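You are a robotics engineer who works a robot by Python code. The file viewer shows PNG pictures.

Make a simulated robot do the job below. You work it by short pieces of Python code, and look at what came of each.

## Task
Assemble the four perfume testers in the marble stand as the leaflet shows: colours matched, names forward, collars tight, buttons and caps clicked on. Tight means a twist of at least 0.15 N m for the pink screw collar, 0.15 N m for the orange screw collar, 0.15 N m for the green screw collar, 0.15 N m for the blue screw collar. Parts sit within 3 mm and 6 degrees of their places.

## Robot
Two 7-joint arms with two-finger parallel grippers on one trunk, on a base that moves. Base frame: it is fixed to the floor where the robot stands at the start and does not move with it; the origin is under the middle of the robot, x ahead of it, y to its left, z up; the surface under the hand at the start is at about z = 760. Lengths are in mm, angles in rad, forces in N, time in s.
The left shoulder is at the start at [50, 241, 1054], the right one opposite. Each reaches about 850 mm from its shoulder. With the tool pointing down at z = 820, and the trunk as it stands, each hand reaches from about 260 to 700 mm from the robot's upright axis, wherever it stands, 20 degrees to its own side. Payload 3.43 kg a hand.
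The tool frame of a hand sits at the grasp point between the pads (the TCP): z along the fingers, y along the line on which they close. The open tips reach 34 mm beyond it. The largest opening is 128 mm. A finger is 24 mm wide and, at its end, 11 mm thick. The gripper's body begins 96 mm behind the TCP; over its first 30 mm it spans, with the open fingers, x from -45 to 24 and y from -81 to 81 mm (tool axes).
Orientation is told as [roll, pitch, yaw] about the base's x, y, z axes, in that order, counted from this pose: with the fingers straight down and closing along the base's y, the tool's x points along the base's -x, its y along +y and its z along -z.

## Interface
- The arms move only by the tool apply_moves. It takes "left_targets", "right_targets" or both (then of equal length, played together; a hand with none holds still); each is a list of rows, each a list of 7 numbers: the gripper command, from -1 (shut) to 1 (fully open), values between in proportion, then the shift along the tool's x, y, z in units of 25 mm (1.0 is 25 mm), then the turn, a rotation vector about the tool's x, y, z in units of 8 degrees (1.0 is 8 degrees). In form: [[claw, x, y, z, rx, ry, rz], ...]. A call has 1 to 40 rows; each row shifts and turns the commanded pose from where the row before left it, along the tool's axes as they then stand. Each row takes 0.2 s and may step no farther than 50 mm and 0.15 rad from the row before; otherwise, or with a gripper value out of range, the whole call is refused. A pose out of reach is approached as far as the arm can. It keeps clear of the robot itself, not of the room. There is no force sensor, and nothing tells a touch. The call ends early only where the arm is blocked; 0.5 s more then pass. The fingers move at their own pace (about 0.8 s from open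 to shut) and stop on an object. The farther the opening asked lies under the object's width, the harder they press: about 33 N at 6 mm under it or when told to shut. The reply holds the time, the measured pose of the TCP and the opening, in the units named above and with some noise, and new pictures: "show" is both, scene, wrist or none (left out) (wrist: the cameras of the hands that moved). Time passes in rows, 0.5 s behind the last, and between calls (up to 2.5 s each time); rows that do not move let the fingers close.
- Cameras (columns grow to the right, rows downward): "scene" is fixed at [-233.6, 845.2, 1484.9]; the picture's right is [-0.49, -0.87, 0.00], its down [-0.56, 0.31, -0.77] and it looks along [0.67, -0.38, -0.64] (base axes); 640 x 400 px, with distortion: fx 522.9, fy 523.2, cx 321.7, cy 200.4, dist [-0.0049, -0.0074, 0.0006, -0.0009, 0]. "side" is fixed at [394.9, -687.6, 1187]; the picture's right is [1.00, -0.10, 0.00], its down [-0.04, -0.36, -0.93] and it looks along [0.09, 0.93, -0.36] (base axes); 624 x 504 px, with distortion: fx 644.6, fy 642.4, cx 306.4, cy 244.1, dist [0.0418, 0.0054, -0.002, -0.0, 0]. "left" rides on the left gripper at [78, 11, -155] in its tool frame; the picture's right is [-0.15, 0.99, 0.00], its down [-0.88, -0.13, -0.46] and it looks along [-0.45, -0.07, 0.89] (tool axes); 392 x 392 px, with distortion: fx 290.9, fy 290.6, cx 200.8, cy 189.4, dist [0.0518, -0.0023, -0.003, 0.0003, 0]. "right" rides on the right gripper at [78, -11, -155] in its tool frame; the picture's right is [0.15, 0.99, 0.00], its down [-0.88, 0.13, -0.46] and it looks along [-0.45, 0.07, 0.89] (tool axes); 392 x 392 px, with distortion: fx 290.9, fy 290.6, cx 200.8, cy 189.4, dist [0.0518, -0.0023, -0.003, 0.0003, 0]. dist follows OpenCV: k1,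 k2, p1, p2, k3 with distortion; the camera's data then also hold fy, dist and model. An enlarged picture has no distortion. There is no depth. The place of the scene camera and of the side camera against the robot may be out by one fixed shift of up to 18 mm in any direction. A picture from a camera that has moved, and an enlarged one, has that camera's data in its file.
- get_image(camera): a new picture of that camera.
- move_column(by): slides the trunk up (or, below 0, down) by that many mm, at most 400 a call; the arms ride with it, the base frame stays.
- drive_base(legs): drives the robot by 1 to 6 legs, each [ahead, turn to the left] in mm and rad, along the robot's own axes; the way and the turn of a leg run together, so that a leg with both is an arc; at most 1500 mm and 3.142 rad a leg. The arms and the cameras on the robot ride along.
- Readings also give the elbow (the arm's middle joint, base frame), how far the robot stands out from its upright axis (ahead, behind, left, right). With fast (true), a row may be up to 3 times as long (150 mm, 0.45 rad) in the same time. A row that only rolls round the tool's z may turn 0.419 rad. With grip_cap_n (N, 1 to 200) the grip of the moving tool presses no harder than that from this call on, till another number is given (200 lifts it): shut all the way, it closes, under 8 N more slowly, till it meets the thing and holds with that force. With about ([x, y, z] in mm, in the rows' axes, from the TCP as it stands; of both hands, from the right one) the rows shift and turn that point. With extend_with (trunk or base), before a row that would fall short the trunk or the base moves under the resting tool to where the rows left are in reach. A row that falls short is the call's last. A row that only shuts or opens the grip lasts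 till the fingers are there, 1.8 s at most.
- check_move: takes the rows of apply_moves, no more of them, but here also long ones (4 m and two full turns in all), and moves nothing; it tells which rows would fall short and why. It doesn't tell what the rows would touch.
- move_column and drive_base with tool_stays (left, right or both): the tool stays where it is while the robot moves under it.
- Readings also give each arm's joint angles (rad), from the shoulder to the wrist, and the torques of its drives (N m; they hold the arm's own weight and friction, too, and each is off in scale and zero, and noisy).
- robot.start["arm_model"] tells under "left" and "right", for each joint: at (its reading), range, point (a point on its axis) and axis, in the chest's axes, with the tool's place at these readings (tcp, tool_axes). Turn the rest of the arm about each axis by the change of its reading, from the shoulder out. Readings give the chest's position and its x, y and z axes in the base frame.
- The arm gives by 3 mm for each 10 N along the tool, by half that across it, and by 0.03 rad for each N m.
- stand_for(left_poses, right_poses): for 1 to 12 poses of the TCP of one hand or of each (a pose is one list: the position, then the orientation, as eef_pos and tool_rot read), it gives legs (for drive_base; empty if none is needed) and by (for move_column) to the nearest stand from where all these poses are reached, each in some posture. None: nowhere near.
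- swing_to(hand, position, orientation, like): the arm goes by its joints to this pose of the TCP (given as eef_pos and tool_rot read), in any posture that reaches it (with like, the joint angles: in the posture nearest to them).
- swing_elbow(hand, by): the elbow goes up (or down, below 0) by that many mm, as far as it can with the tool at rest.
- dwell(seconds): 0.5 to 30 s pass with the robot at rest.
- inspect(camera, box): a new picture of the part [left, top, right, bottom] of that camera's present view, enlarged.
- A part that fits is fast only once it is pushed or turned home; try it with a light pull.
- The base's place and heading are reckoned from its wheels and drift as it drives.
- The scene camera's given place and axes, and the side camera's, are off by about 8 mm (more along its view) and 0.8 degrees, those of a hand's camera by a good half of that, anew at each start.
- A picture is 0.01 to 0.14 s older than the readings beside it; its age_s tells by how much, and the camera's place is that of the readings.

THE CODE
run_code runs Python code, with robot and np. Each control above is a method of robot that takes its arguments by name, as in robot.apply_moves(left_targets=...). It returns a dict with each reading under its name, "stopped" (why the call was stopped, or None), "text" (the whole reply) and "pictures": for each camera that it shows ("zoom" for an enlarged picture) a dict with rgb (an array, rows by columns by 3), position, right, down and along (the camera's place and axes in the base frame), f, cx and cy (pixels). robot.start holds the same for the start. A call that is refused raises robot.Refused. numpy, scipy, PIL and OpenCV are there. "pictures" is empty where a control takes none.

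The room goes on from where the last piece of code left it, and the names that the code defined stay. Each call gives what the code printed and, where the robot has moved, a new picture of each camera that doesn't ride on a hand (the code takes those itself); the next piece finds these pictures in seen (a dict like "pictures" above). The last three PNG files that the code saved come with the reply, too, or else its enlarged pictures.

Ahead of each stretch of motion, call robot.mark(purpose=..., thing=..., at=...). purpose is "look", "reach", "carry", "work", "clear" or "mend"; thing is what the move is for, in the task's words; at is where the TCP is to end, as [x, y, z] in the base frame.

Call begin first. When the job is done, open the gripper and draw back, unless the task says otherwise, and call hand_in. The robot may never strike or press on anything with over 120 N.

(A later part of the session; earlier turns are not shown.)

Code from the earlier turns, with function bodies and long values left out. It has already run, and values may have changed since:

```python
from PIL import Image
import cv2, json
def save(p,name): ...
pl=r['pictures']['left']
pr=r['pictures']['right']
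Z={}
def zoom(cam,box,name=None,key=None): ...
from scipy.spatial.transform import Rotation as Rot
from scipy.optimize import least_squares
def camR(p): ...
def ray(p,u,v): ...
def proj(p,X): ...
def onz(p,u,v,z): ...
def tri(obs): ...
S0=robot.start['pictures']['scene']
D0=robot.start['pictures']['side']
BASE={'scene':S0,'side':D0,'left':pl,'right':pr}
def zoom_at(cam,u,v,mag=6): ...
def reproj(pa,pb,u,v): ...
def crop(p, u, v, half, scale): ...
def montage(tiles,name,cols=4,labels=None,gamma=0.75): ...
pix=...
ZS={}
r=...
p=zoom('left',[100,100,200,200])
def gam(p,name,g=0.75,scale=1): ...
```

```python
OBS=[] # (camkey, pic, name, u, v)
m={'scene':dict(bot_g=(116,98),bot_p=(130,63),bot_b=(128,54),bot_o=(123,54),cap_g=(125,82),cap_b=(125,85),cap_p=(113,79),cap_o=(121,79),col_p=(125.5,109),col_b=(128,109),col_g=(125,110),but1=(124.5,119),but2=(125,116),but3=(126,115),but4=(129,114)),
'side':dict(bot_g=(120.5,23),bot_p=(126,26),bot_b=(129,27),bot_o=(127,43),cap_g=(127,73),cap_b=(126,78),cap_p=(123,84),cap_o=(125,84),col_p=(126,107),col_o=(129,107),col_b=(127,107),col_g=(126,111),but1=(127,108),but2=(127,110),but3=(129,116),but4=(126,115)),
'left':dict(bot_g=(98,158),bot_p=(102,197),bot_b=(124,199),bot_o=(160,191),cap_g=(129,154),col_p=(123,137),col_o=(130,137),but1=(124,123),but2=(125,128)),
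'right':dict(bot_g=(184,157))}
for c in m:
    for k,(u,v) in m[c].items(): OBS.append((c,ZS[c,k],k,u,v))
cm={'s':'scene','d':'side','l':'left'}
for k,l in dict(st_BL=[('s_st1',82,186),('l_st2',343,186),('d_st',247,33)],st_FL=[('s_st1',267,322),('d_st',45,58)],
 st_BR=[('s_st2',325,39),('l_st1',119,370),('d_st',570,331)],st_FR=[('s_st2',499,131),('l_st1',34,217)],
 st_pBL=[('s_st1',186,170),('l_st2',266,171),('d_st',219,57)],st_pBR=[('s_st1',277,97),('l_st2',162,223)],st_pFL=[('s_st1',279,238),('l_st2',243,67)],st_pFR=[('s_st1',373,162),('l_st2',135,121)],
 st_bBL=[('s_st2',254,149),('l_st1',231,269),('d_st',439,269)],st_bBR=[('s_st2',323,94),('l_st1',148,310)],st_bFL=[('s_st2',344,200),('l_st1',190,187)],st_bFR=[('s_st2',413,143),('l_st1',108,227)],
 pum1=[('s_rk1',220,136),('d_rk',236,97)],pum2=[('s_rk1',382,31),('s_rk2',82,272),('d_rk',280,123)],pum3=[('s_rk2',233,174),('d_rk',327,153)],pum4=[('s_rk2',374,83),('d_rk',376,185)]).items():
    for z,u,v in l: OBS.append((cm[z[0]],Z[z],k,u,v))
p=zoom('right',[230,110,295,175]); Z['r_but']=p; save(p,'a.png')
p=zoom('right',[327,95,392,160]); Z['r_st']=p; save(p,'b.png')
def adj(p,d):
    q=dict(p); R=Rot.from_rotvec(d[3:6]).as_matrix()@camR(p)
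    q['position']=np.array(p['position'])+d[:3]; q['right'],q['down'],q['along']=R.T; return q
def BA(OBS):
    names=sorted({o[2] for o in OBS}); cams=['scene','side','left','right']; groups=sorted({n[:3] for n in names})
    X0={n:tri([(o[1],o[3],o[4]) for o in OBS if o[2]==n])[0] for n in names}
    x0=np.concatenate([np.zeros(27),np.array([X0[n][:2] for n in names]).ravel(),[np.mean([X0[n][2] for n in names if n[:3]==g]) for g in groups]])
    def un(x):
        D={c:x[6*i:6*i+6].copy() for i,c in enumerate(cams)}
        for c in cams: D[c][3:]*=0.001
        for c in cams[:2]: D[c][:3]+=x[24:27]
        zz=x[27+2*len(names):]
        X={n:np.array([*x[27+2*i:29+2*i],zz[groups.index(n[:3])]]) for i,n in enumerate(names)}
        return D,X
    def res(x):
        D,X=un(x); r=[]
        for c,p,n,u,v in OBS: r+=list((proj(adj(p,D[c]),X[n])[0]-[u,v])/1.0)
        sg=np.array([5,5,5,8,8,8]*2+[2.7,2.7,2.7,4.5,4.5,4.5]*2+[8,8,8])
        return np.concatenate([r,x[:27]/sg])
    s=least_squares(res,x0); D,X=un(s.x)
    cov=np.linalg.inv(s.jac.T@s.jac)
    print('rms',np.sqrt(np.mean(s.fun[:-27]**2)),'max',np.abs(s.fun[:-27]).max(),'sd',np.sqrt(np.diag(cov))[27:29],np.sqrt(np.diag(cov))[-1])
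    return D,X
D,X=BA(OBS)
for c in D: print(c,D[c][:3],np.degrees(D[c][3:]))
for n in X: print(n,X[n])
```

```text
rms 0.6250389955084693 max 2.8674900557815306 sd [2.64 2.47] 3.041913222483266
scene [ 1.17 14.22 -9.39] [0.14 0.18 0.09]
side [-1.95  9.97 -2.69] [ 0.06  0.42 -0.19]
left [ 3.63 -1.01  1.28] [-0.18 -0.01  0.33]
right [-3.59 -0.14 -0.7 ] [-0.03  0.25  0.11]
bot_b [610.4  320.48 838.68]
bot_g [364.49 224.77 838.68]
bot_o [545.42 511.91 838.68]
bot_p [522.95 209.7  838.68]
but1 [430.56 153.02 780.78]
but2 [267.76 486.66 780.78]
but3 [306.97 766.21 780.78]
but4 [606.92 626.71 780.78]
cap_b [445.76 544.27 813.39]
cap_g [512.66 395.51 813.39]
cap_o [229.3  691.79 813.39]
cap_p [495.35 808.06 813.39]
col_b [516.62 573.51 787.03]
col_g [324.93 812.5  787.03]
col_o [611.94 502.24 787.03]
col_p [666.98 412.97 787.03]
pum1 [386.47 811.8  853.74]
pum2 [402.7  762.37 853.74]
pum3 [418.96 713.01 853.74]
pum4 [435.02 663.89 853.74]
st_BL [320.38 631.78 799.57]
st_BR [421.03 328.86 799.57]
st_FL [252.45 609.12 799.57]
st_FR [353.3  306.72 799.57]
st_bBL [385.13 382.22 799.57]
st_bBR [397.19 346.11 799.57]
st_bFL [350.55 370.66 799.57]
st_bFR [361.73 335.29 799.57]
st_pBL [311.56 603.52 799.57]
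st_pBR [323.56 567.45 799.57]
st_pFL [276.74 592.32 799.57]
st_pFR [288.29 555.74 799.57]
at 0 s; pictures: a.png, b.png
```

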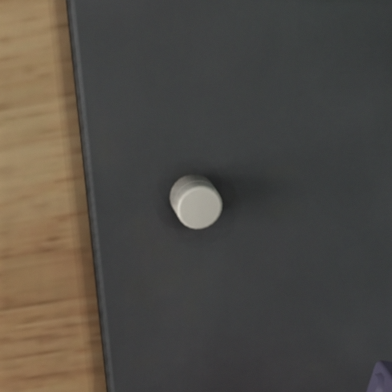

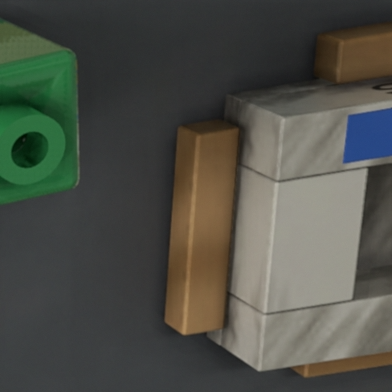

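```python
OBS+= [('right',Z['r_but'],'but1',199,206),('right',Z['r_st'],'st_FR',283,115),('right',Z['r_st'],'st_BR',260,371),('right',Z['r_st'],'st_bFR',367,168),('right',Z['r_st'],'st_bBR',353,300)]
D,X=BA(OBS)
for c in D: print(c,D[c][:3],np.degrees(D[c][3:]))
for n in X: print(n,X[n])
from scipy.ndimage import map_coordinates, gaussian_filter
def circ(c,r,a0=0,a1=2*np.pi,n=48,ax=None):
    a=a0+(a1-a0)*(np.arange(n)+0.5)/n
    e1,e2=(np.array([1.,0,0]),np.array([0,1.,0])) if ax is None else (ax[:,0],ax[:,1])
    P=np.array(c)+r*(np.outer(np.cos(a),e1)+np.outer(np.sin(a),e2)); T=-np.outer(np.sin(a),e1)+np.outer(np.cos(a),e2); return P,T
def seg(a,b,n=16,m=0.1):
    a=np.array(a,float);b=np.array(b,float);t=np.linspace(m,1-m,n)[:,None]; return a+(b-a)*t,np.tile((b-a)/np.linalg.norm(b-a),(n,1))
def cat(l): return np.vstack([e[0] for e in l]),np.vstack([e[1] for e in l])
def cyl(x,y,r,z0,z1,cam,parts='tsb',bev=0):
    cam=np.array(cam); d=np.hypot(cam[0]-x,cam[1]-y); a=np.arctan2(cam[1]-y,cam[0]-x); h=np.arccos(min(0.99,r/d)); l=[]
    if 't' in parts: l.append(circ([x,y,z1-bev],r-bev))
    if 'f' in parts: l.append(circ([x,y,z1-bev],r-bev,a+h,a+2*np.pi-h,24))
    if 'b' in parts: l.append(circ([x,y,z0+bev],r-bev,a-h,a+h,24))
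    if 's' in parts:
        for s in (1,-1): l.append(seg([x+r*np.cos(a+s*h),y+r*np.sin(a+s*h),z0],[x+r*np.cos(a+s*h),y+r*np.sin(a+s*h),z1],12,0.15))
    return cat(l)
def _g(p):
    if '_g' not in p: p['_g']=gaussian_filter(np.sqrt(np.asarray(p['rgb']).astype(float)/255)*255,(1,1,0))
    return p['_g']
def search(p,P,T,w):
    uv=proj(p,P); t=proj(p,P+0.1*T)-uv; t/=np.linalg.norm(t,axis=1)[:,None]+1e-12; n=np.stack([-t[:,1],t[:,0]],1)
    s=np.arange(-w-1,w+1.01,0.5); im=_g(p); H,W=im.shape[:2]
    prof=0
    for o in (-1.5,0,1.5):
        q=uv[:,None,:]+s[None,:,None]*n[:,None,:]+o*t[:,None,:]
        prof=prof+np.stack([map_coordinates(im[...,c],[q[...,1],q[...,0]],order=1,mode='nearest') for c in range(3)],-1)/3
    g=np.linalg.norm(prof[:,2:]-prof[:,:-2],axis=2); ss=s[1:-1]
    k=np.argmax(g*(1-0.4*(ss/(w+1))**2),1); k=np.clip(k,1,len(ss)-2); i=np.arange(len(k))
    a,b,c=g[i,k-1],g[i,k],g[i,k+1]; den=a-2*b+c; off=np.where(den<-1e-9,0.5*(a-c)/np.where(den<-1e-9,den,-1),0).clip(-1,1)
    d=ss[k]+0.5*off; e=uv+d[:,None]*n
    ok=(b>2.5)&(e[:,0]>2)&(e[:,0]<W-3)&(e[:,1]>2)&(e[:,1]<H-3)&(np.abs(d)<w)
    if 'mask' in p:
        ok&=p['mask'][np.clip(e[:,1].astype(int),0,H-1),np.clip(e[:,0].astype(int),0,W-1)]
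    return e,n,ok*np.clip(b/8,0,1)
def efit(model,x0,pics,ws=(8,5,3,2),prior=None):
    x=np.array(x0,float); x00=x.copy()
    for w in ws:
        M=[search(p,*model(x,p),w) for p in pics]
        def res(x):
            r=[((proj(p,model(x,p)[0])-e)*n).sum(1)*k for p,(e,n,k) in zip(pics,M)]
            return np.concatenate(r+[(x-x00)/(np.array(prior) if prior is not None else 30)])
        s=least_squares(res,x,loss='cauchy',f_scale=max(0.7,w/4)); x=s.x
    nk=sum((m[2]>0).sum() for m in M); nt=sum(len(m[2]) for m in M)
    return x,(round(float(np.sqrt((s.fun**2).sum()/max(nk,1))),2),int(nk),int(nt))
def over(p,P,col=(255,255,0)):
    im=np.asarray(p['rgb']).astype(np.uint8).copy()
    for u,v in proj(p,P):
        if 0<=u<im.shape[1]-1 and 0<=v<im.shape[0]-1: im[int(round(v)),int(round(u))]=col
    return im
tiles=[]
for k in ['cap_g','cap_b','cap_p','cap_o','col_p','col_b','col_g','but2','but3','but4']:
    pics=[adj(ZS[c,k],D[c]) for c in ['scene','side','left'] if (c,k) in ZS and not (c=='left' and k=='cap_b')]
    r0={'cap':16,'col':11.5,'but':6.5}[k[:3]]
    mod=lambda x,p: cyl(x[0],x[1],x[2],x[3],x[4],p['position'],'fsb',0.4 if k[:3]!='col' else 0)
    x,q=efit(mod,[*X[k][:2],r0,770,X[k][2]],pics); print(k,x,q)
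    if k in ['cap_g','col_p','but2','cap_o']: tiles+=[over(p,mod(x,p)[0]) for p in pics]
montage(tiles,'a.png',4)
```

```text
rms 0.691749858301817 max 2.8580954363470426 sd [2.61 2.23] 2.7518698834233906
scene [  1.57  15.27 -10.28] [0.16 0.18 0.05]
side [-3.37 11.7  -3.26] [ 0.05  0.41 -0.25]
left [ 3.35 -0.14  0.25] [-0.15 -0.03  0.29]
right [-3.26 -1.14  0.4 ] [0.16 0.34 0.23]
bot_b [609.9  321.42 838.17]
bot_g [364.07 226.15 838.17]
bot_o [545.14 512.73 838.17]
bot_p [522.4  210.82 838.17]
but1 [430.03 154.25 780.21]
but2 [267.7  487.7  780.21]
but3 [307.11 767.08 780.21]
but4 [606.78 627.45 780.21]
cap_b [445.61 545.17 812.81]
cap_g [512.34 396.45 812.81]
cap_o [229.4  692.74 812.81]
cap_p [495.43 808.77 812.81]
col_b [516.46 574.35 786.48]
col_g [325.08 813.33 786.48]
col_o [611.67 503.05 786.48]
col_p [666.6  413.8  786.48]
pum1 [386.61 812.58 853.12]
pum2 [402.78 763.15 853.12]
pum3 [418.99 713.82 853.12]
pum4 [435.   664.71 853.12]
st_BL [320.4  632.71 798.94]
st_BR [420.65 330.2  798.94]
st_FL [252.49 610.1  798.94]
st_FR [352.64 307.81 798.94]
st_bBL [384.88 383.27 798.94]
st_bBR [397.07 347.23 798.94]
st_bFL [350.34 371.72 798.94]
st_bFR [361.99 335.81 798.94]
st_pBL [311.56 604.47 798.94]
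st_pBR [323.53 568.41 798.94]
st_pFL [276.76 593.29 798.94]
st_pFR [288.27 556.72 798.94]
cap_g [512.37 396.54  16.49 768.75 813.22] (0.44, 216, 216)
cap_b [445.11 545.89  16.45 768.84 813.44] (0.35, 144, 144)
cap_p [495.46 809.23  16.57 768.93 813.23] (0.45, 144, 144)
cap_o [228.52 693.48  16.54 769.   813.52] (0.45, 140, 144)
col_p [666.7  413.87  12.22 769.31 786.63] (0.64, 209, 216)
col_b [515.88 575.01  12.17 769.43 786.88] (0.42, 136, 144)
col_g [324.38 814.3   12.22 769.56 786.57] (0.55, 135, 144)
but2 [267.41 488.92   6.6  769.24 781.67] (0.77, 208, 216)
but3 [306.49 767.59   6.54 769.27 781.75] (0.41, 144, 144)
but4 [606.62 627.87   6.48 769.24 781.6 ] (0.52, 144, 144)
at 0 s; pictures: a.png
```

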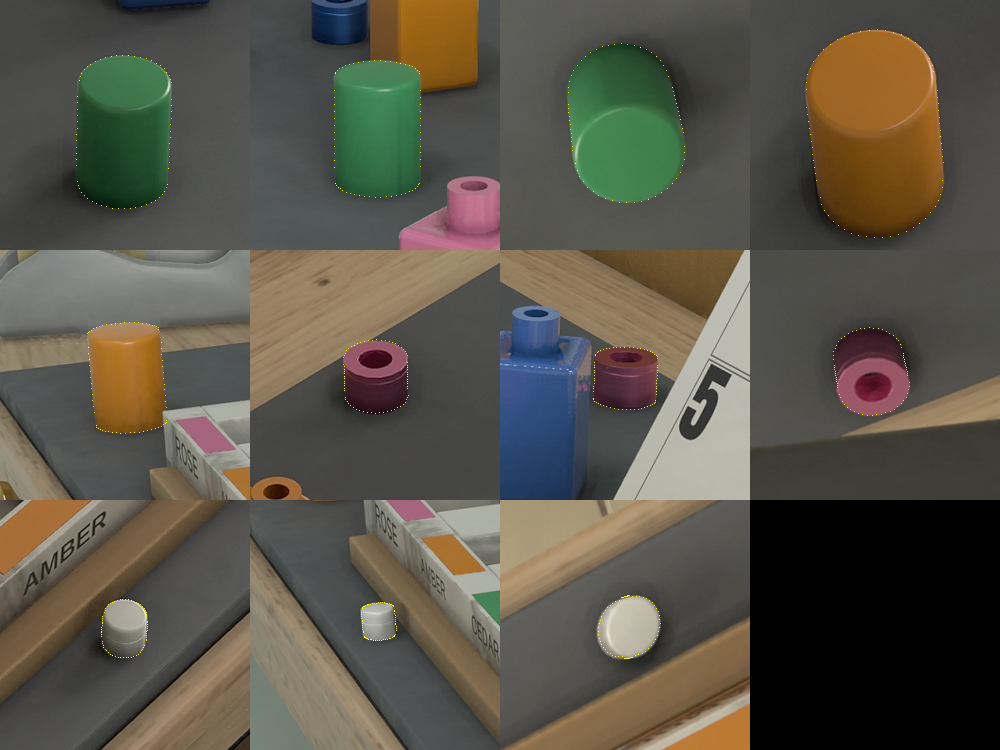

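```python
def rot2(a): return np.array([[np.cos(a),-np.sin(a)],[np.sin(a),np.cos(a)]])
def bottle_edges(x,y,yaw,hw,z0,z1,rn,zn,cam,rb=2.0,rh=4.0,parts='snb'):
    # silhouette of a rounded box plus the neck's top rings
    cam=np.array(cam); l=[]; c=np.array([x,y]); R=rot2(yaw)
    N=[R@np.array(v,float) for v in [(1,0),(0,1),(-1,0),(0,-1)]]
    vis=[(cam[:2]-c-hw*n)@n>0 for n in N]
    def sil(a,b,out,n=10):
        P,T=seg(a,b,n,0.15); w=np.cross(T,P-cam); w/=np.linalg.norm(w,axis=1)[:,None]; w*=np.sign(w@out)[:,None]; return P+rb*w,T
    h=hw-rb
    for i in range(4):
        n,n2=N[i],N[(i+1)%4]
        if vis[i]!=vis[(i+1)%4] and 's' in parts:
            q=c+h*(n+n2); l.append(sil([*q,z0+rb],[*q,z1-rb],np.array([*(n+n2),0])))
        a,b=c+h*(n+n2),c+h*(n-n2)
        if vis[i] and 'b' in parts: l.append(sil([*a,z0+rb],[*b,z0+rb],np.array([*n,-1])))
        if not vis[i] and 's' in parts: l.append(sil([*a,z1-rb],[*b,z1-rb],np.array([*n,1])))
    if 'n' in parts: l+= [circ([x,y,zn],rn,n=32),circ([x,y,zn],rh,n=24)]
    return cat(l)
tiles=[];BOT={}
for k,y0 in [('bot_g',-75),('bot_p',45),('bot_b',70),('bot_o',10)]:
    pics=[adj(ZS[c,k],D[c]) for c in ['scene','side','left','right'] if (c,k) in ZS and not (c=='right' and k=='bot_p')]
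    best=None
    for yy in np.arange(y0-20,y0+21,5):
        mod=lambda x,p,yy=yy: bottle_edges(x[0],x[1],x[2]/20,x[3],x[4],x[5],x[6],x[7],p['position'],rh=x[8])
        try: x,q=efit(mod,[*X[k][:2],np.radians(yy)*20,17.5,769,826,8.5,838.3,4],pics,ws=(8,4,2))
        except Exception as e: continue
        sc=q[1]/q[2]-q[0]*0.3
        if best is None or sc>best[0]: best=(sc,x,q)
    _,x,q=best; BOT[k]=x; print(k,x,np.degrees(x[2]/20),q)
    tiles+=[over(p,mod(x,p)[0]) for p in pics]
montage(tiles,'a.png',4)
```

```text
bot_g [364.11 226.12 -24.08  17.57 769.57 824.76   8.46 838.46   4.33] -68.98997551851333 (0.74, 398, 464)
bot_p [522.46 210.92  16.66  17.76 770.52 825.05   8.52 838.21   4.27] 47.72229639024921 (0.56, 330, 348)
bot_b [609.88 321.4   23.81  17.79 770.17 825.12   8.48 838.26   4.24] 68.21943448860502 (0.49, 330, 348)
bot_o [544.99 512.96   5.2   17.71 770.21 825.25   8.52 838.38   4.29] 14.905773113065056 (0.54, 322, 348)
at 0 s; pictures: a.png
```

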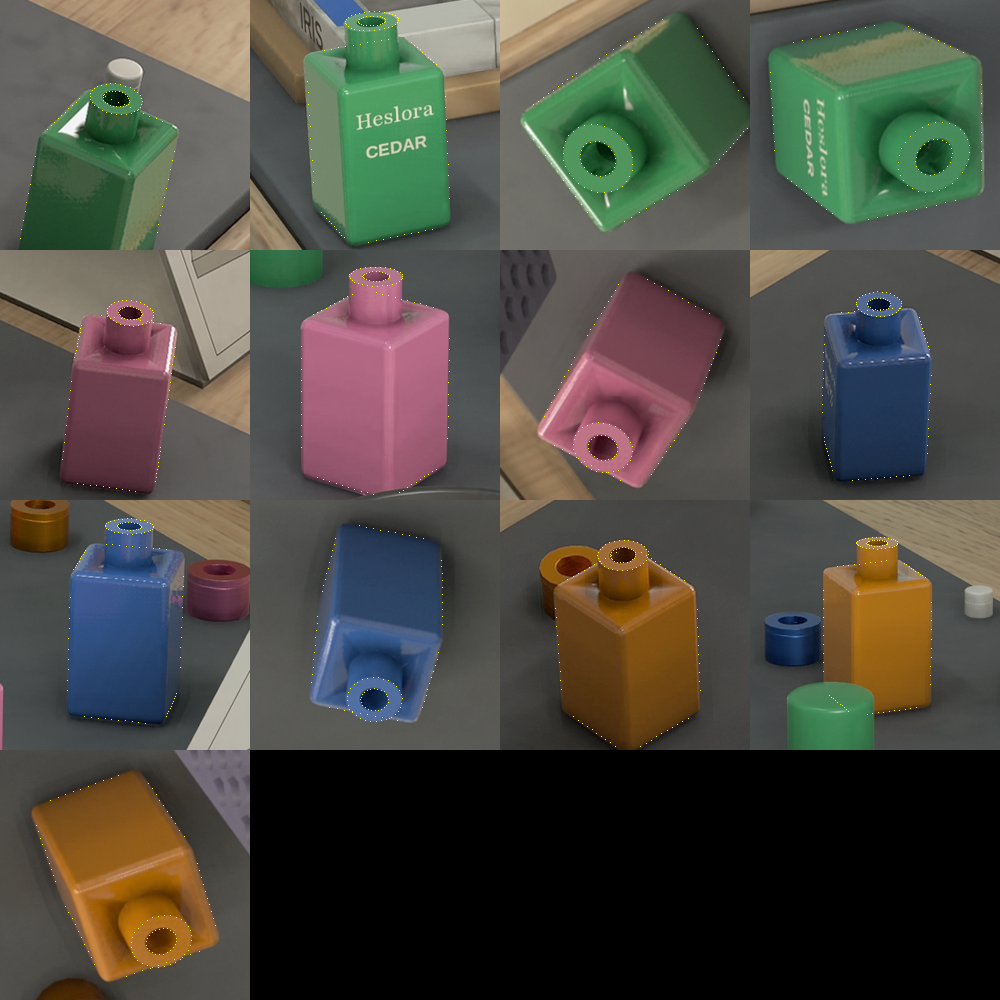

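```python
def stand_edges(x,y,yaw,z,L=160,W=36,pitch=74.5,a=19,b=19,which=(0,1,2,3),outer=True):
    # yaw: direction from front to back; pocket 0 = pink (left)
    R=rot2(yaw); f=lambda v,u: [*(np.array([x,y])+R@np.array([v,u])),z]; l=[]
    if outer:
        l+=[seg(f(W,-L),f(W,L),60,.02),seg(f(-W,L),f(W,L),14),seg(f(-W,-L),f(W,-L),14),seg(f(-W,-L),f(-W,L),60,.02)]
    for i in which:
        u=(1.5-i)*pitch
        l+=[seg(f(-b,u-a),f(b,u-a),10),seg(f(-b,u+a),f(b,u+a),10),seg(f(b,u-a),f(b,u+a),10),seg(f(-b,u-a),f(-b,u+a),10)]
    return cat(l)
pics=[adj(Z[k],D[c]) for k,c in [('s_st1','scene'),('s_st2','scene'),('l_st1','left'),('l_st2','left'),('d_st','side'),('r_st','right')]]
mod=lambda x,p: stand_edges(x[0],x[1],x[2]/100,*x[3:])
c0=np.mean([X[k] for k in ['st_BL','st_BR','st_FL','st_FR']],0)
x,q=efit(mod,[c0[0],c0[1],np.radians(18.33)*100,799,159.5,35.8,77.6,19,18.7],pics,ws=(4,3,2)); print(x,np.degrees(x[2]/100),q); ST=x
montage([over(p,mod(x,p)[0]) for p in pics[:2]],'a.png',2)
# pocket floor: far corner's vertical edge
for pp,(u,v),k in [(pics[0],(275,143),'st_pBR'),(pics[1],(320,136),'st_bBR')]:
    zz=np.arange(765,800,.1); e=[np.linalg.norm(proj(pp,[*X[k][:2],z])[0]-[u,v]) for z in zz]; print('floor',zz[np.argmin(e)],min(e))
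def pump_edges(x,y,zf,rf,hf,rb,hb,rs,hs,cam):
    return cat([cyl(x,y,rf,zf,zf+hf,cam,'b'),cyl(x,y,rb,zf+hf,zf+hb,cam,'s'),cyl(x,y,rb,zf+hf,zf+hb,cam,'f',0.5),cyl(x,y,rs,zf+hb+3,zf+hs,cam,'sf',0.3)])
tiles=[]
for k,zs in [('pum1','s_rk1'),('pum2','s_rk1'),('pum3','s_rk2'),('pum4','s_rk2')]:
    pics=[]
    for z,c in [(zs,'scene'),('d_rk','side')]:
        p=adj(Z[z],D[c]); u,v=proj(p,X[k]-[0,0,10])[0]; pics.append(crop(p,u,v,50,2.5))
    mod=lambda x,p: pump_edges(*x,p['position'])
    x,q=efit(mod,[*X[k][:2],833,8,1.5,6,13,2,20.5],pics,ws=(8,6,4,3)); print(k,x,q)
    tiles+=[over(p,mod(x,p)[0]) for p in pics]
montage(tiles,'b.png',4)
```

```text
[336.8  469.87  32.05 799.04 159.44  35.86  77.78  18.85  18.83] 18.36093487118895 (0.74, 857, 1848)
floor 779.2000000000032 2.671240624938413
floor 780.2000000000035 2.1623537410843814
pum1 [386.23 812.93 835.76   7.95   1.53   5.96  10.84   2.03  17.86] (0.79, 211, 240)
pum2 [402.54 763.61 832.84   6.64   1.45   5.95  14.55   1.98  20.76] (1.03, 174, 240)
pum3 [418.82 714.36 833.36   7.04   1.59   5.97  14.34   2.08  20.15] (0.88, 188, 240)
pum4 [435.14 665.04 833.11   6.87   1.53   5.91  13.38   2.03  20.37] (0.86, 178, 240)
at 0 s; pictures: a.png, b.png
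```

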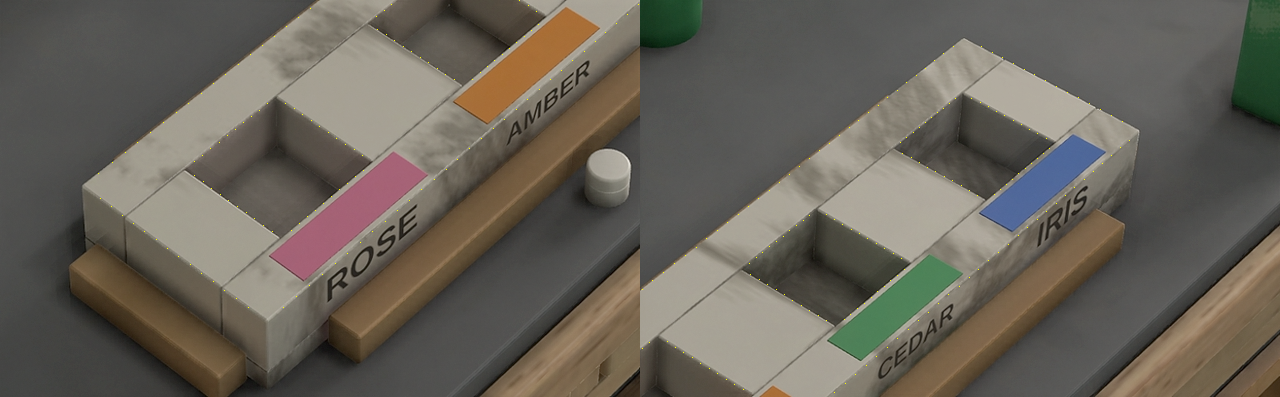

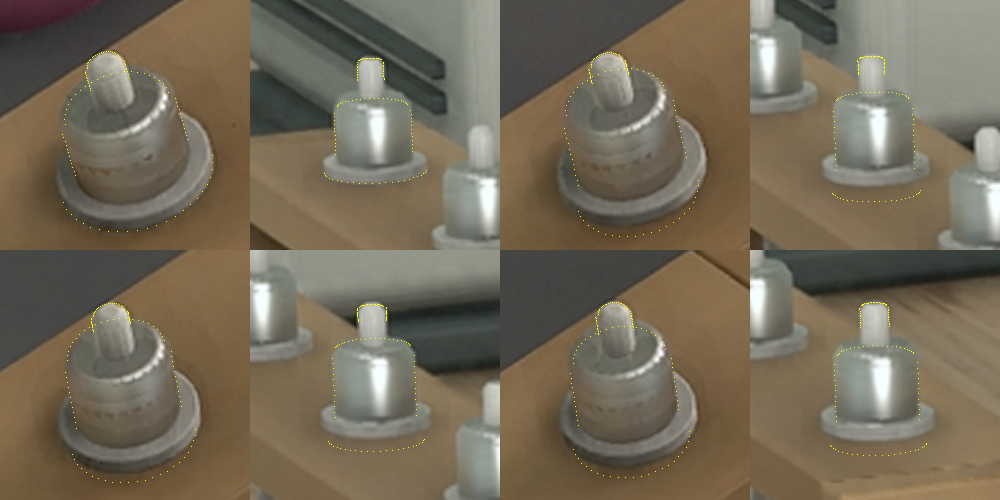

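```python
C0=ST[:2].copy(); YAW=ST[2]/100
def vu(P): return rot2(-YAW)@(np.array(P[:2])-C0)
for n in X:
    if n[:2]!='st': print(n,vu(X[n]))
print('robot',vu([0,0]),'lsh',vu([50,241]),'rsh',vu([50,-241]))
Sa=adj(S0,D['scene']);Da=adj(D0,D['side'])
print('table edge',vu(onz(Sa,552,133,761)),vu(onz(Sa,260,397,761)),vu(onz(Da,106,150,761)),vu(onz(Da,400,503,761)))
print('leg foot',vu(onz(Sa,490,297,0)),vu(onz(Da,148,373,0)))
p=zoom('scene',[300,200,640,400]); gam(p,'a.png',0.6,1.5); Z['s_low']=p
p=zoom('side',[0,200,380,504]); gam(p,'b.png',0.6,1.3); Z['d_low']=p
```

```text
bot_b [ 212.43 -226.92]
bot_g [ -50.89 -239.9 ]
bot_o [211.24 -24.94]
bot_p [  94.55 -304.32]
but1 [ -10.94 -328.92]
but2 [-59.97  38.7 ]
but3 [ 65.44 291.43]
but4 [305.87  64.52]
cap_b [126.99  37.2 ]
cap_g [ 143.47 -124.97]
cap_o [-31.73 245.36]
cap_p [257.31 271.69]
col_b [203.42  42.57]
col_g [ 97.07 329.67]
col_o [271.33 -55.09]
col_p [ 295.35 -157.1 ]
pum1 [155.22 309.58]
pum2 [155.01 257.57]
pum3 [154.84 205.64]
pum4 [154.57 153.99]
robot [-467.67 -339.85] lsh [-344.3  -126.87] rsh [-496.13 -584.33]
table edge [ -87.86 -673.12] [-75.19 311.57] [-81.07 819.9 ] [ -51.06 -726.6 ]
leg foot [ -36.15 -765.49] [-35.89 809.1 ]
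at 0 s; pictures: a.png, b.png
```

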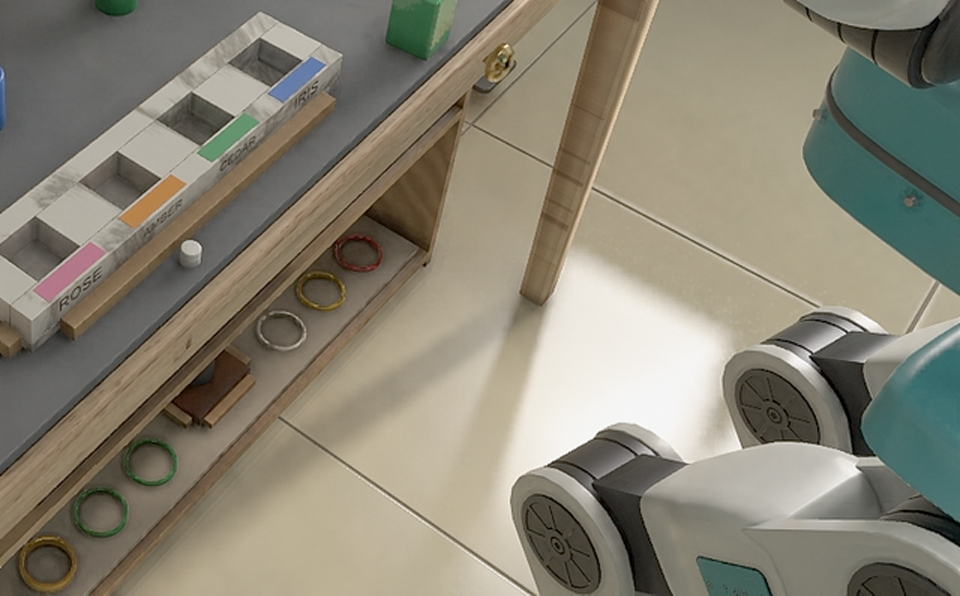

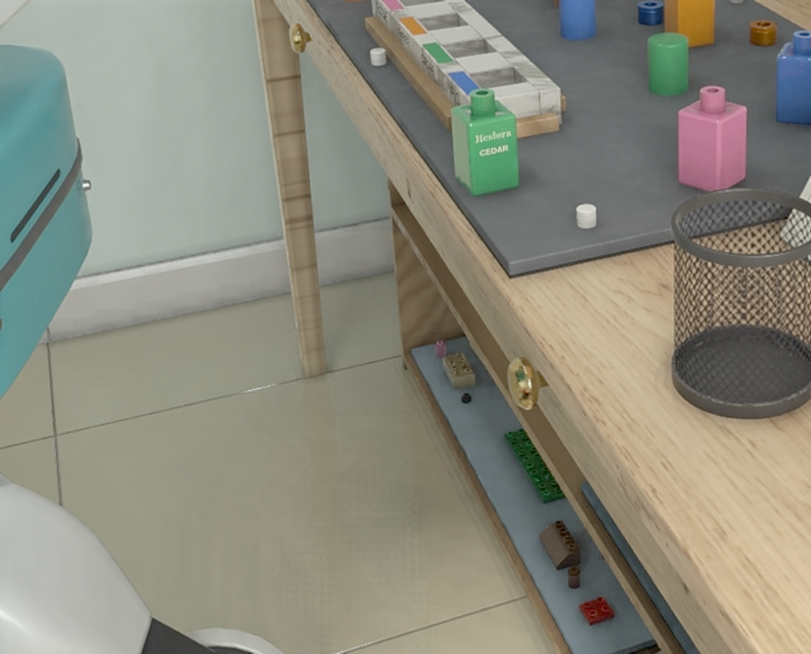

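```python
a=adj(Z['s_low'],D['scene']);b=adj(Z['d_low'],D['side'])
print('shelf',vu(onz(a,427/1.5,265/1.5,0)),vu(onz(b,404/1.3,370/1.3,0)))
print('knee bolt',tri([(a,817/1.5,115/1.5),(b,87/1.3,185/1.3)]))
print('knee front at y=0..',[ (lambda o,d:(o+d*(yy-o[1])/d[1]))(*ray(b,92/1.3,235/1.3)) for yy in (-80,0,80)])
print('chest front',[ (lambda o,d:(o+d*(yy-o[1])/d[1]))(*ray(Da,35,150)) for yy in (-80,0,80)])
for z in (70,80,100): print('wheel hubs',z,onz(a,559/1.5,545/1.5,z),onz(a,774/1.5,414/1.5,z))
print('wheel left cam',[onz(adj(pl,D['left']),u,v,80) for u,v in [(100,20),(122,8),(70,18),(20,33)]], [onz(adj(pr,D['right']),u,v,80) for u,v in [(248,6)]])
for knob,(c,u,v) in {'k1':(b,525/1.3,383/1.3)}.items():
    t=tri([(b,525/1.3,383/1.3),(a,499/1.5,62/1.5)]); print('knob',t,vu(t[0]))
poses=[[*X[n][:2],810,0,0,YAW] for n in ['col_p','but4','cap_p','col_g','pum1','bot_p','but1','bot_b','col_o','cap_o']]
for kw in [dict(left_poses=poses),dict(right_poses=poses),dict(left_poses=[poses[i] for i in (1,2,3,4,9)],right_poses=[poses[i] for i in (0,5,6,7,8)])]:
    try: print(robot.stand_for(**kw)['text'])
    except Exception as e: print(e)
```

```text
shelf [  94.26 -719.75] [ 95.06 757.41]
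knee bolt (array([129.07, 109.63, 834.41]), [0.7, 0.7])
knee front at y=0.. [array([191.45, -80.  , 893.62]), array([164.59,   0.  , 854.67]), array([137.73,  80.  , 815.72])]
chest front [array([ 207.73,  -80.  , 1052.55]), array([ 183.05,    0.  , 1034.94]), array([ 158.38,   80.  , 1017.33])]
wheel hubs 70 [243.77  -3.03  70.  ] [ 246.33 -332.61   70.  ]
wheel hubs 80 [240.39   3.12  80.  ] [ 242.92 -324.12   80.  ]
wheel hubs 100 [233.61  15.42 100.  ] [ 236.11 -307.13  100.  ]
wheel left cam [array([172.17,  47.95,  80.  ]), array([148.47, 132.78,  80.  ]), array([154.06, -51.94,  80.  ]), array([ 176.36, -239.56,   80.  ])] [array([168.03, 171.68,  80.  ])]
knob (array([385.03, 104.25, 680.97]), [0.2, 0.2]) [ -69.4  -362.19]
legs: [[0.0, 0.785], [212.1, 0.0], [0.0, -0.785]]
by: 0.0
legs: [[0.0, -1.571], [-450.0, 0.0], [0.0, 2.618]]
by: 0.0
legs: None
by: None
at 0 s; pictures: scene, side
```

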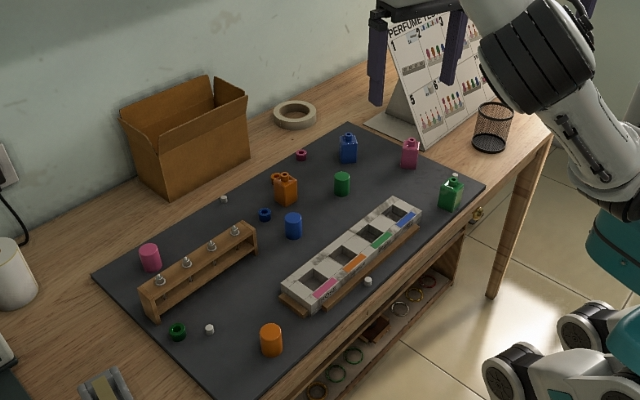

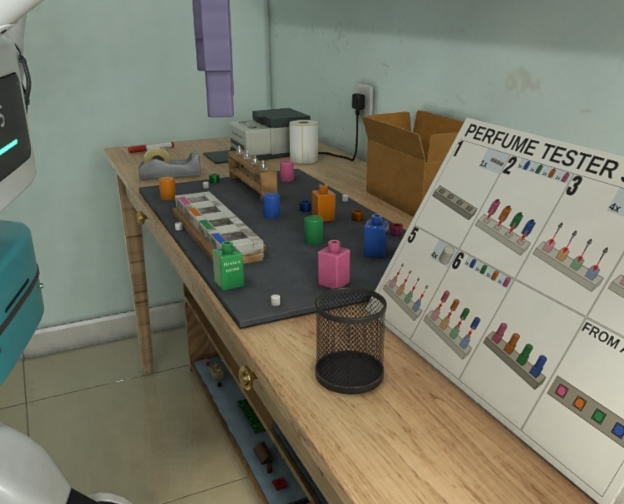

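```python
AM=robot.start['arm_model']
R0=np.diag([-1.,1,-1])
def Rtool(rpy): return Rot.from_euler('xyz',rpy).as_matrix()@R0
def rpy_of(R): return Rot.from_matrix(R@R0).as_euler('xyz')
def rod(a,t):
    K=np.array([[0,-a[2],a[1]],[a[2],0,-a[0]],[-a[1],a[0],0]]); return np.eye(3)+np.sin(t)*K+(1-np.cos(t))*K@K
def fk(q,h='left',full=False):
    m=AM[h]; R=np.eye(3); t=np.zeros(3); pts=[];axs=[]
    for i in range(7):
        a=np.array(m['axis'][i]); a=a/np.linalg.norm(a); p=np.array(m['point'][i]); pts.append(R@p+t); axs.append(R@a)
        Ri=rod(a,q[i]-m['at'][i]); t=t+R@(p-Ri@p); R=R@Ri
    P=R@np.array(m['tcp'])+t; RR=R@np.array(m['tool_axes']).T
    return (P,RR,np.array(pts),np.array(axs)) if full else (P,RR)
def ik(P,R,q0,h='left',it=60,free7=False):
    lo,hi=np.array(AM[h]['range']).T; q=np.array(q0,float); lo=lo+0.03;hi=hi-0.03
    if free7: lo[6]=-99;hi[6]=99
    for _ in range(it):
        p,r,pts,axs=fk(q,h,True); e=np.concatenate([(P-p)/300,Rot.from_matrix(R@r.T).as_rotvec()])
        if np.linalg.norm(e)<3e-4: break
        J=np.vstack([np.cross(axs,p-pts).T/300,axs.T]); W=np.ones(7)
        for k in range(2):
            Jw=J*W; dq=W*(Jw.T@np.linalg.solve(Jw@Jw.T+1e-4*np.eye(6),e)); W=np.where(((q<=lo+1e-6)&(dq<0))|((q>=hi-1e-6)&(dq>0)),0,W)
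        dq*=min(1,0.3/np.abs(dq).max()); q=np.clip(q+dq,lo,hi)
    return q,np.linalg.norm(e)*300
def tb(v,u,z): return np.array([*(C0+rot2(YAW)@[v,u]),z])
TG={n:np.array([*X[n][:2],z]) for n in X for g,z in [('bot',840),('cap',825),('col',806),('but',805),('pum',872)] if n[:3]==g}
for i in range(4):
    TG['pk%d'%i]=tb(0,(1.5-i)*78,850); TG['pkH%d'%i]=tb(0,(1.5-i)*78,960)
TG['pumH']=TG['pum1']+[0,0,75]
qL=np.array(AM['left']['at'])
def evalstand(bx,by,hd,dz,verbose=False):
    Rb=Rot.from_euler('z',hd).as_matrix(); ch=np.array([bx-4.5,by,1052.9+dz]); out={}
    for n,P in TG.items():
        q,e=ik(Rb.T@(P-ch),Rb.T@Rtool([0,0,YAW]),qL,free7=True); out[n]=(e,q)
        if verbose: print(n,round(e,1),q,fk(q,full=True)[2][3].round())
    return out
for v,u,hd in [(-330,-240,0),(-350,-240,0),(-370,-240,0),(-390,-240,0),(-330,-240,18),(-310,-240,18),(-350,-240,8),(-400,-210,-10),(-330,-280,0)]:
    b=tb(v,u,0)
    for dz in (-60,0,60):
        o=evalstand(b[0],b[1],np.radians(hd),dz)
        print(v,u,hd,dz,b[:2].round(),'fail',[(n,round(e)) for n,(e,q) in o.items() if e>0.5],'elbow',round(min(q[3] for e,q in o.values()),2),round(max(q[3] for e,q in o.values()),2))
```

```text
-330 -240 0 -60 [ 99. 138.] fail [('bot_b', 10), ('bot_g', 12), ('bot_p', 45), ('but1', 74), ('but2', 52), ('col_p', 9), ('pk2', 4)] elbow 0.97 2.48
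-330 -240 0 0 [ 99. 138.] fail [('bot_b', 18), ('bot_g', 21), ('bot_p', 53), ('but1', 86), ('but2', 56), ('col_p', 22), ('pk1', 10), ('pk2', 17), ('pk3', 2)] elbow 1.0 2.48
-330 -240 0 60 [ 99. 138.] fail [('bot_b', 35), ('bot_g', 38), ('bot_p', 69), ('but1', 106), ('but2', 45), ('col_p', 43), ('pk1', 10), ('pk2', 18), ('pkH2', 7), ('pk3', 3)] elbow 0.98 2.48
-350 -240 0 -60 [ 80. 132.] fail [('bot_b', 18), ('bot_g', 19), ('bot_p', 46), ('but1', 71), ('but2', 37), ('col_p', 21)] elbow 0.82 2.48
-350 -240 0 0 [ 80. 132.] fail [('bot_b', 26), ('bot_g', 15), ('bot_p', 54), ('but1', 83), ('but2', 41), ('col_p', 33), ('pk2', 1)] elbow 0.86 2.48
-350 -240 0 60 [ 80. 132.] fail [('bot_b', 42), ('bot_g', 33), ('bot_p', 70), ('but1', 103), ('but2', 31), ('but4', 2), ('col_p', 54), ('pk2', 2)] elbow 0.84 2.48
-370 -240 0 -60 [ 61. 126.] fail [('bot_b', 26), ('bot_g', 2), ('bot_p', 49), ('but1', 69), ('but2', 22), ('col_p', 33)] elbow 0.63 2.48
-370 -240 0 0 [ 61. 126.] fail [('bot_b', 34), ('bot_g', 11), ('bot_p', 56), ('but1', 81), ('but2', 26), ('col_p', 45)] elbow 0.68 2.48
-370 -240 0 60 [ 61. 126.] fail [('bot_b', 50), ('bot_g', 28), ('bot_p', 72), ('but1', 101), ('but2', 17), ('but4', 20), ('cap_p', 7), ('col_o', 11), ('col_p', 65)] elbow 0.76 2.48
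-390 -240 0 -60 [ 42. 119.] fail [('bot_b', 35), ('bot_p', 52), ('but1', 67), ('but2', 8), ('cap_p', 3), ('col_p', 45)] elbow 0.39 2.48
-390 -240 0 0 [ 42. 119.] fail [('bot_b', 43), ('bot_g', 7), ('bot_p', 60), ('but1', 80), ('but2', 11), ('but4', 21), ('cap_p', 8), ('col_o', 2), ('col_p', 57)] elbow 0.57 2.48
-390 -240 0 60 [ 42. 119.] fail [('bot_b', 58), ('bot_g', 25), ('bot_p', 75), ('but1', 100), ('but2', 3), ('but4', 33), ('cap_p', 21), ('col_o', 24), ('col_p', 77)] elbow 0.75 2.48
-330 -240 18 -60 [ 99. 138.] fail [('bot_b', 129), ('bot_g', 81), ('bot_o', 10), ('bot_p', 147), ('but1', 158), ('but2', 4), ('but4', 49), ('cap_g', 33), ('cap_p', 12), ('col_o', 66), ('col_p', 132)] elbow 0.62 2.48
-330 -240 18 0 [ 99. 138.] fail [('bot_b', 137), ('bot_g', 88), ('bot_o', 18), ('bot_p', 155), ('but1', 167), ('but2', 7), ('but4', 61), ('cap_g', 43), ('cap_p', 20), ('col_o', 78), ('col_p', 143)] elbow 0.79 2.48
-330 -240 18 60 [ 99. 138.] fail [('bot_b', 151), ('bot_g', 104), ('bot_o', 35), ('bot_p', 169), ('but1', 186), ('but4', 81), ('cap_g', 62), ('cap_p', 40), ('col_b', 17), ('col_o', 97), ('col_p', 161), ('pk3', 9)] elbow 0.94 2.48
-310 -240 18 -60 [118. 144.] fail [('bot_b', 121), ('bot_g', 81), ('bot_p', 207), ('but1', 156), ('but2', 19), ('but4', 34), ('cap_g', 25), ('col_o', 53), ('col_p', 121)] elbow 0.67 2.48
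-310 -240 18 0 [118. 144.] fail [('bot_b', 129), ('bot_g', 90), ('bot_o', 6), ('bot_p', 150), ('but1', 167), ('but2', 23), ('but4', 47), ('cap_g', 35), ('cap_p', 6), ('col_o', 65), ('col_p', 132)] elbow 0.79 2.48
-310 -240 18 60 [118. 144.] fail [('bot_b', 143), ('bot_g', 105), ('bot_o', 23), ('bot_p', 165), ('but1', 185), ('but2', 15), ('but4', 67), ('cap_g', 54), ('cap_p', 24), ('col_b', 5), ('col_o', 85), ('col_p', 150), ('pk3', 8)] elbow 0.96 2.48
-350 -240 8 -60 [ 80. 132.] fail [('bot_b', 72), ('bot_g', 41), ('bot_p', 94), ('but1', 110), ('but2', 18), ('but4', 5), ('col_o', 11), ('col_p', 75)] elbow 0.6 2.48
-350 -240 8 0 [ 80. 132.] fail [('bot_b', 79), ('bot_g', 47), ('bot_p', 101), ('but1', 121), ('but2', 21), ('but4', 17), ('cap_p', 1), ('col_o', 24), ('col_p', 86)] elbow 0.67 2.48
-350 -240 8 60 [ 80. 132.] fail [('bot_b', 95), ('bot_g', 63), ('bot_p', 116), ('but1', 140), ('but2', 12), ('but4', 38), ('cap_g', 8), ('cap_p', 18), ('col_o', 45), ('col_p', 106)] elbow 0.86 2.48
-400 -210 -10 -60 [ 23. 145.] fail [('bot_p', 12), ('but1', 35), ('but2', 28), ('col_p', 3)] elbow 0.71 2.48
-400 -210 -10 0 [ 23. 145.] fail [('bot_p', 20), ('but1', 49), ('but2', 31), ('col_p', 15)] elbow 0.76 2.48
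-400 -210 -10 60 [ 23. 145.] fail [('bot_b', 16), ('bot_p', 37), ('but1', 70), ('but2', 22), ('but4', 16), ('col_p', 36)] elbow 0.73 2.48
-330 -280 0 -60 [112. 100.] fail [('bot_p', 13), ('but1', 43), ('but2', 36), ('pk2', 3)] elbow 0.76 2.48
-330 -280 0 0 [112. 100.] fail [('bot_p', 22), ('but1', 56), ('but2', 41), ('col_p', 2), ('pk2', 16), ('pk3', 12)] elbow 0.8 2.48
-330 -280 0 60 [112. 100.] fail [('bot_b', 9), ('bot_g', 11), ('bot_p', 39), ('but1', 77), ('but2', 31), ('col_p', 24), ('pk2', 17), ('pkH2', 6), ('pk3', 13), ('pkH3', 2)] elbow 0.78 2.48
at 0 s; pictures: none, as the robot has not moved
```

```python
rng=np.random.default_rng(0)
lo,hi=np.array(AM['left']['range']).T
ch=np.array([95,138,1052.9]); sols=[]
for i in range(60):
    q,e=ik(TG['bot_b']-ch,Rtool([0,0,YAW]),lo+(hi-lo)*rng.random(7),it=120)
    if e<0.5: sols.append(q)
for q in sorted(sols,key=lambda q:q[0]): print(q,fk(q,full=True)[2][3].round())
```

```text
[ 1.21  0.51 -0.94  1.52  1.2  -1.98  1.16] [314. 378. -88.]
[ 1.21  0.51 -0.95  1.52 -1.93  1.97 -1.98] [314. 378. -87.]
[ 1.21  0.51 -0.95  1.52  1.21 -1.97  1.16] [315. 379. -87.]
[ 1.22  0.52 -0.97  1.52  1.22 -1.96  1.17] [315. 380. -84.]
[ 1.25  0.53 -1.01  1.52  1.25 -1.93  1.17] [315. 384. -78.]
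[ 1.31  0.56 -1.11  1.52 -1.82  1.87 -1.95] [315. 391. -62.]
[ 1.34  0.57 -1.15  1.52  1.35 -1.85  1.2 ] [315. 394. -55.]
[ 1.4   0.59 -1.25  1.52 -1.73  1.79 -1.93] [315. 399. -39.]
[ 1.58  0.62 -1.51  1.52  1.57 -1.64  1.22] [313. 406.   3.]
[ 1.78  0.61 -1.8   1.52  1.75 -1.47  1.21] [311. 402.  50.]
[ 1.92  0.57 -2.01  1.52 -1.26  1.35 -1.97] [308. 393.  84.]
[ 1.94  0.56 -2.05  1.52  1.9  -1.33  1.17] [307. 390.  90.]
[ 1.98  0.54 -2.1   1.52  1.94 -1.29  1.16] [306. 386.  99.]
[ 2.13  0.44 -2.36  1.52  2.15 -1.14  1.07] [301. 360. 139.]
[ 2.13  0.43 -2.37  1.52 -0.98  1.13 -2.08] [301. 358. 141.]
[ 2.15  0.42 -2.4   1.52 -0.95  1.11 -2.09] [300. 355. 145.]
[ 2.15  0.42 -2.4   1.52 -0.95  1.11 -2.09] [300. 354. 146.]
[ 2.21  0.34 -2.53  1.52  2.33 -1.04  0.98] [297. 334. 164.]
at 0 s; pictures: none, as the robot has not moved
```

```python
qL=np.array([1.7,0.62,-1.6,1.52,1.6,-1.6,1.22])
for v,u,hd in [(-330,-240,0),(-350,-240,0),(-370,-240,0),(-390,-240,0),(-330,-240,18),(-310,-240,18),(-350,-240,8),(-400,-210,-10),(-350,-280,0),(-370,-200,0)]:
    b=tb(v,u,0)
    for dz in (-60,0,60):
        o=evalstand(b[0],b[1],np.radians(hd),dz)
        print(v,u,hd,dz,b[:2].round(),'fail',[(n,round(e)) for n,(e,q) in o.items() if e>0.5],'elbow',round(min(q[3] for e,q in o.values()),2),round(max(q[3] for e,q in o.values()),2))
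```

```text
-330 -240 0 -60 [ 99. 138.] fail [('but2', 52), ('pk2', 4)] elbow 0.97 2.48
-330 -240 0 0 [ 99. 138.] fail [('but2', 56), ('pk1', 10), ('pk2', 17), ('pk3', 2)] elbow 1.0 2.48
-330 -240 0 60 [ 99. 138.] fail [('but2', 45), ('pk1', 10), ('pk2', 18), ('pkH2', 7), ('pk3', 3)] elbow 0.98 2.48
-350 -240 0 -60 [ 80. 132.] fail [('but2', 37), ('pkH1', 32)] elbow 0.82 2.48
-350 -240 0 0 [ 80. 132.] fail [('but2', 41), ('pk2', 1)] elbow 0.86 2.48
-350 -240 0 60 [ 80. 132.] fail [('but2', 31), ('pk2', 2)] elbow 0.84 2.48
-370 -240 0 -60 [ 61. 126.] fail [('but2', 22), ('pkH1', 24)] elbow 0.63 2.48
-370 -240 0 0 [ 61. 126.] fail [('but2', 26)] elbow 0.68 2.48
-370 -240 0 60 [ 61. 126.] fail [('but2', 17)] elbow 0.65 2.48
-390 -240 0 -60 [ 42. 119.] fail [('but2', 8), ('pkH1', 14)] elbow 0.27 2.48
-390 -240 0 0 [ 42. 119.] fail [('but2', 11), ('pkH1', 1)] elbow 0.4 2.48
-390 -240 0 60 [ 42. 119.] fail [('but2', 3)] elbow 0.33 2.48
-330 -240 18 -60 [ 99. 138.] fail [('but2', 4)] elbow 0.36 2.48
-330 -240 18 0 [ 99. 138.] fail [('but2', 7)] elbow 0.45 2.48
-330 -240 18 60 [ 99. 138.] fail [] elbow 0.4 2.48
-310 -240 18 -60 [118. 144.] fail [('but2', 19)] elbow 0.67 2.48
-310 -240 18 0 [118. 144.] fail [('but2', 23)] elbow 0.71 2.48
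-310 -240 18 60 [118. 144.] fail [('but2', 14)] elbow 0.69 2.48
-350 -240 8 -60 [ 80. 132.] fail [('but2', 18), ('pkH0', 31)] elbow 0.6 2.48
-350 -240 8 0 [ 80. 132.] fail [('but2', 21)] elbow 0.65 2.48
-350 -240 8 60 [ 80. 132.] fail [('but2', 12)] elbow 0.62 2.48
-400 -210 -10 -60 [ 23. 145.] fail [('but2', 28)] elbow 0.71 2.48
-400 -210 -10 0 [ 23. 145.] fail [('but2', 31)] elbow 0.76 2.48
-400 -210 -10 60 [ 23. 145.] fail [('but2', 22)] elbow 0.73 2.48
-350 -280 0 -60 [93. 94.] fail [('but2', 23)] elbow 0.56 2.48
-350 -280 0 0 [93. 94.] fail [('but2', 27)] elbow 0.62 2.48
-350 -280 0 60 [93. 94.] fail [('but2', 18), ('pk2', 1)] elbow 0.59 2.48
-370 -200 0 -60 [ 49. 163.] fail [('but2', 29), ('pkH0', 55)] elbow 0.83 2.48
-370 -200 0 0 [ 49. 163.] fail [('but2', 33)] elbow 0.85 2.48
-370 -200 0 60 [ 49. 163.] fail [('but2', 24)] elbow 0.81 2.48
at 0 s; pictures: none, as the robot has not moved
```

```python
Z['l_f1']=zoom('left',[20,140,140,260]);Z['l_f2']=zoom('left',[272,115,392,235])
Z['l_f1z']=zoom('left',[60,145,126,211]);Z['l_f2z']=zoom('left',[280,118,346,184])
TCP0=np.array(robot.start['left_eef_pos']);RT0=Rtool(robot.start['left_tool_rot'])
def tool_pose_from_cam(p,h='left'):
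    # nominal mount taken from the start
    return None
def finger_pts(gap,T,R,x=12,z=34,th=11):
    l=[]
    for s in (1,-1):
        for xx in (x,-x):
            l.append(seg([xx,s*gap/2,z],[xx,s*gap/2,-40],40,0)); 
        l.append(seg([x,s*gap/2,z],[-x,s*gap/2,z],12,0)); l.append(seg([x,s*gap/2,z],[x,s*(gap/2+th),z],6,0))
    P,_=cat(l); return P@R.T+T
FP=finger_pts(128,TCP0,RT0)
montage([cv2.resize(over(adj(Z[k],D['left']),FP),None,fx=1.4,fy=1.4) for k in ['l_f1','l_f2','l_f1z','l_f2z']],'a.png',2)
Z['s_f']=zoom('scene',[350,0,490,120]); Z['d_f']=zoom('side',[150,0,290,125])
Image.fromarray((255*(cv2.resize(over(adj(Z['s_f'],D['scene']),FP),None,fx=1.5,fy=1.5)/255)**.6).astype(np.uint8)).save('b.png')
FPr=finger_pts(128,np.array(robot.start['right_eef_pos']),Rtool(robot.start['right_tool_rot']))
Image.fromarray(cv2.resize(over(adj(Z['d_f'],D['side']),np.vstack([FP,FPr])),None,fx=1.5,fy=1.5)).save('c.png')
```

```text
at 0 s; pictures: a.png, b.png, c.png
```

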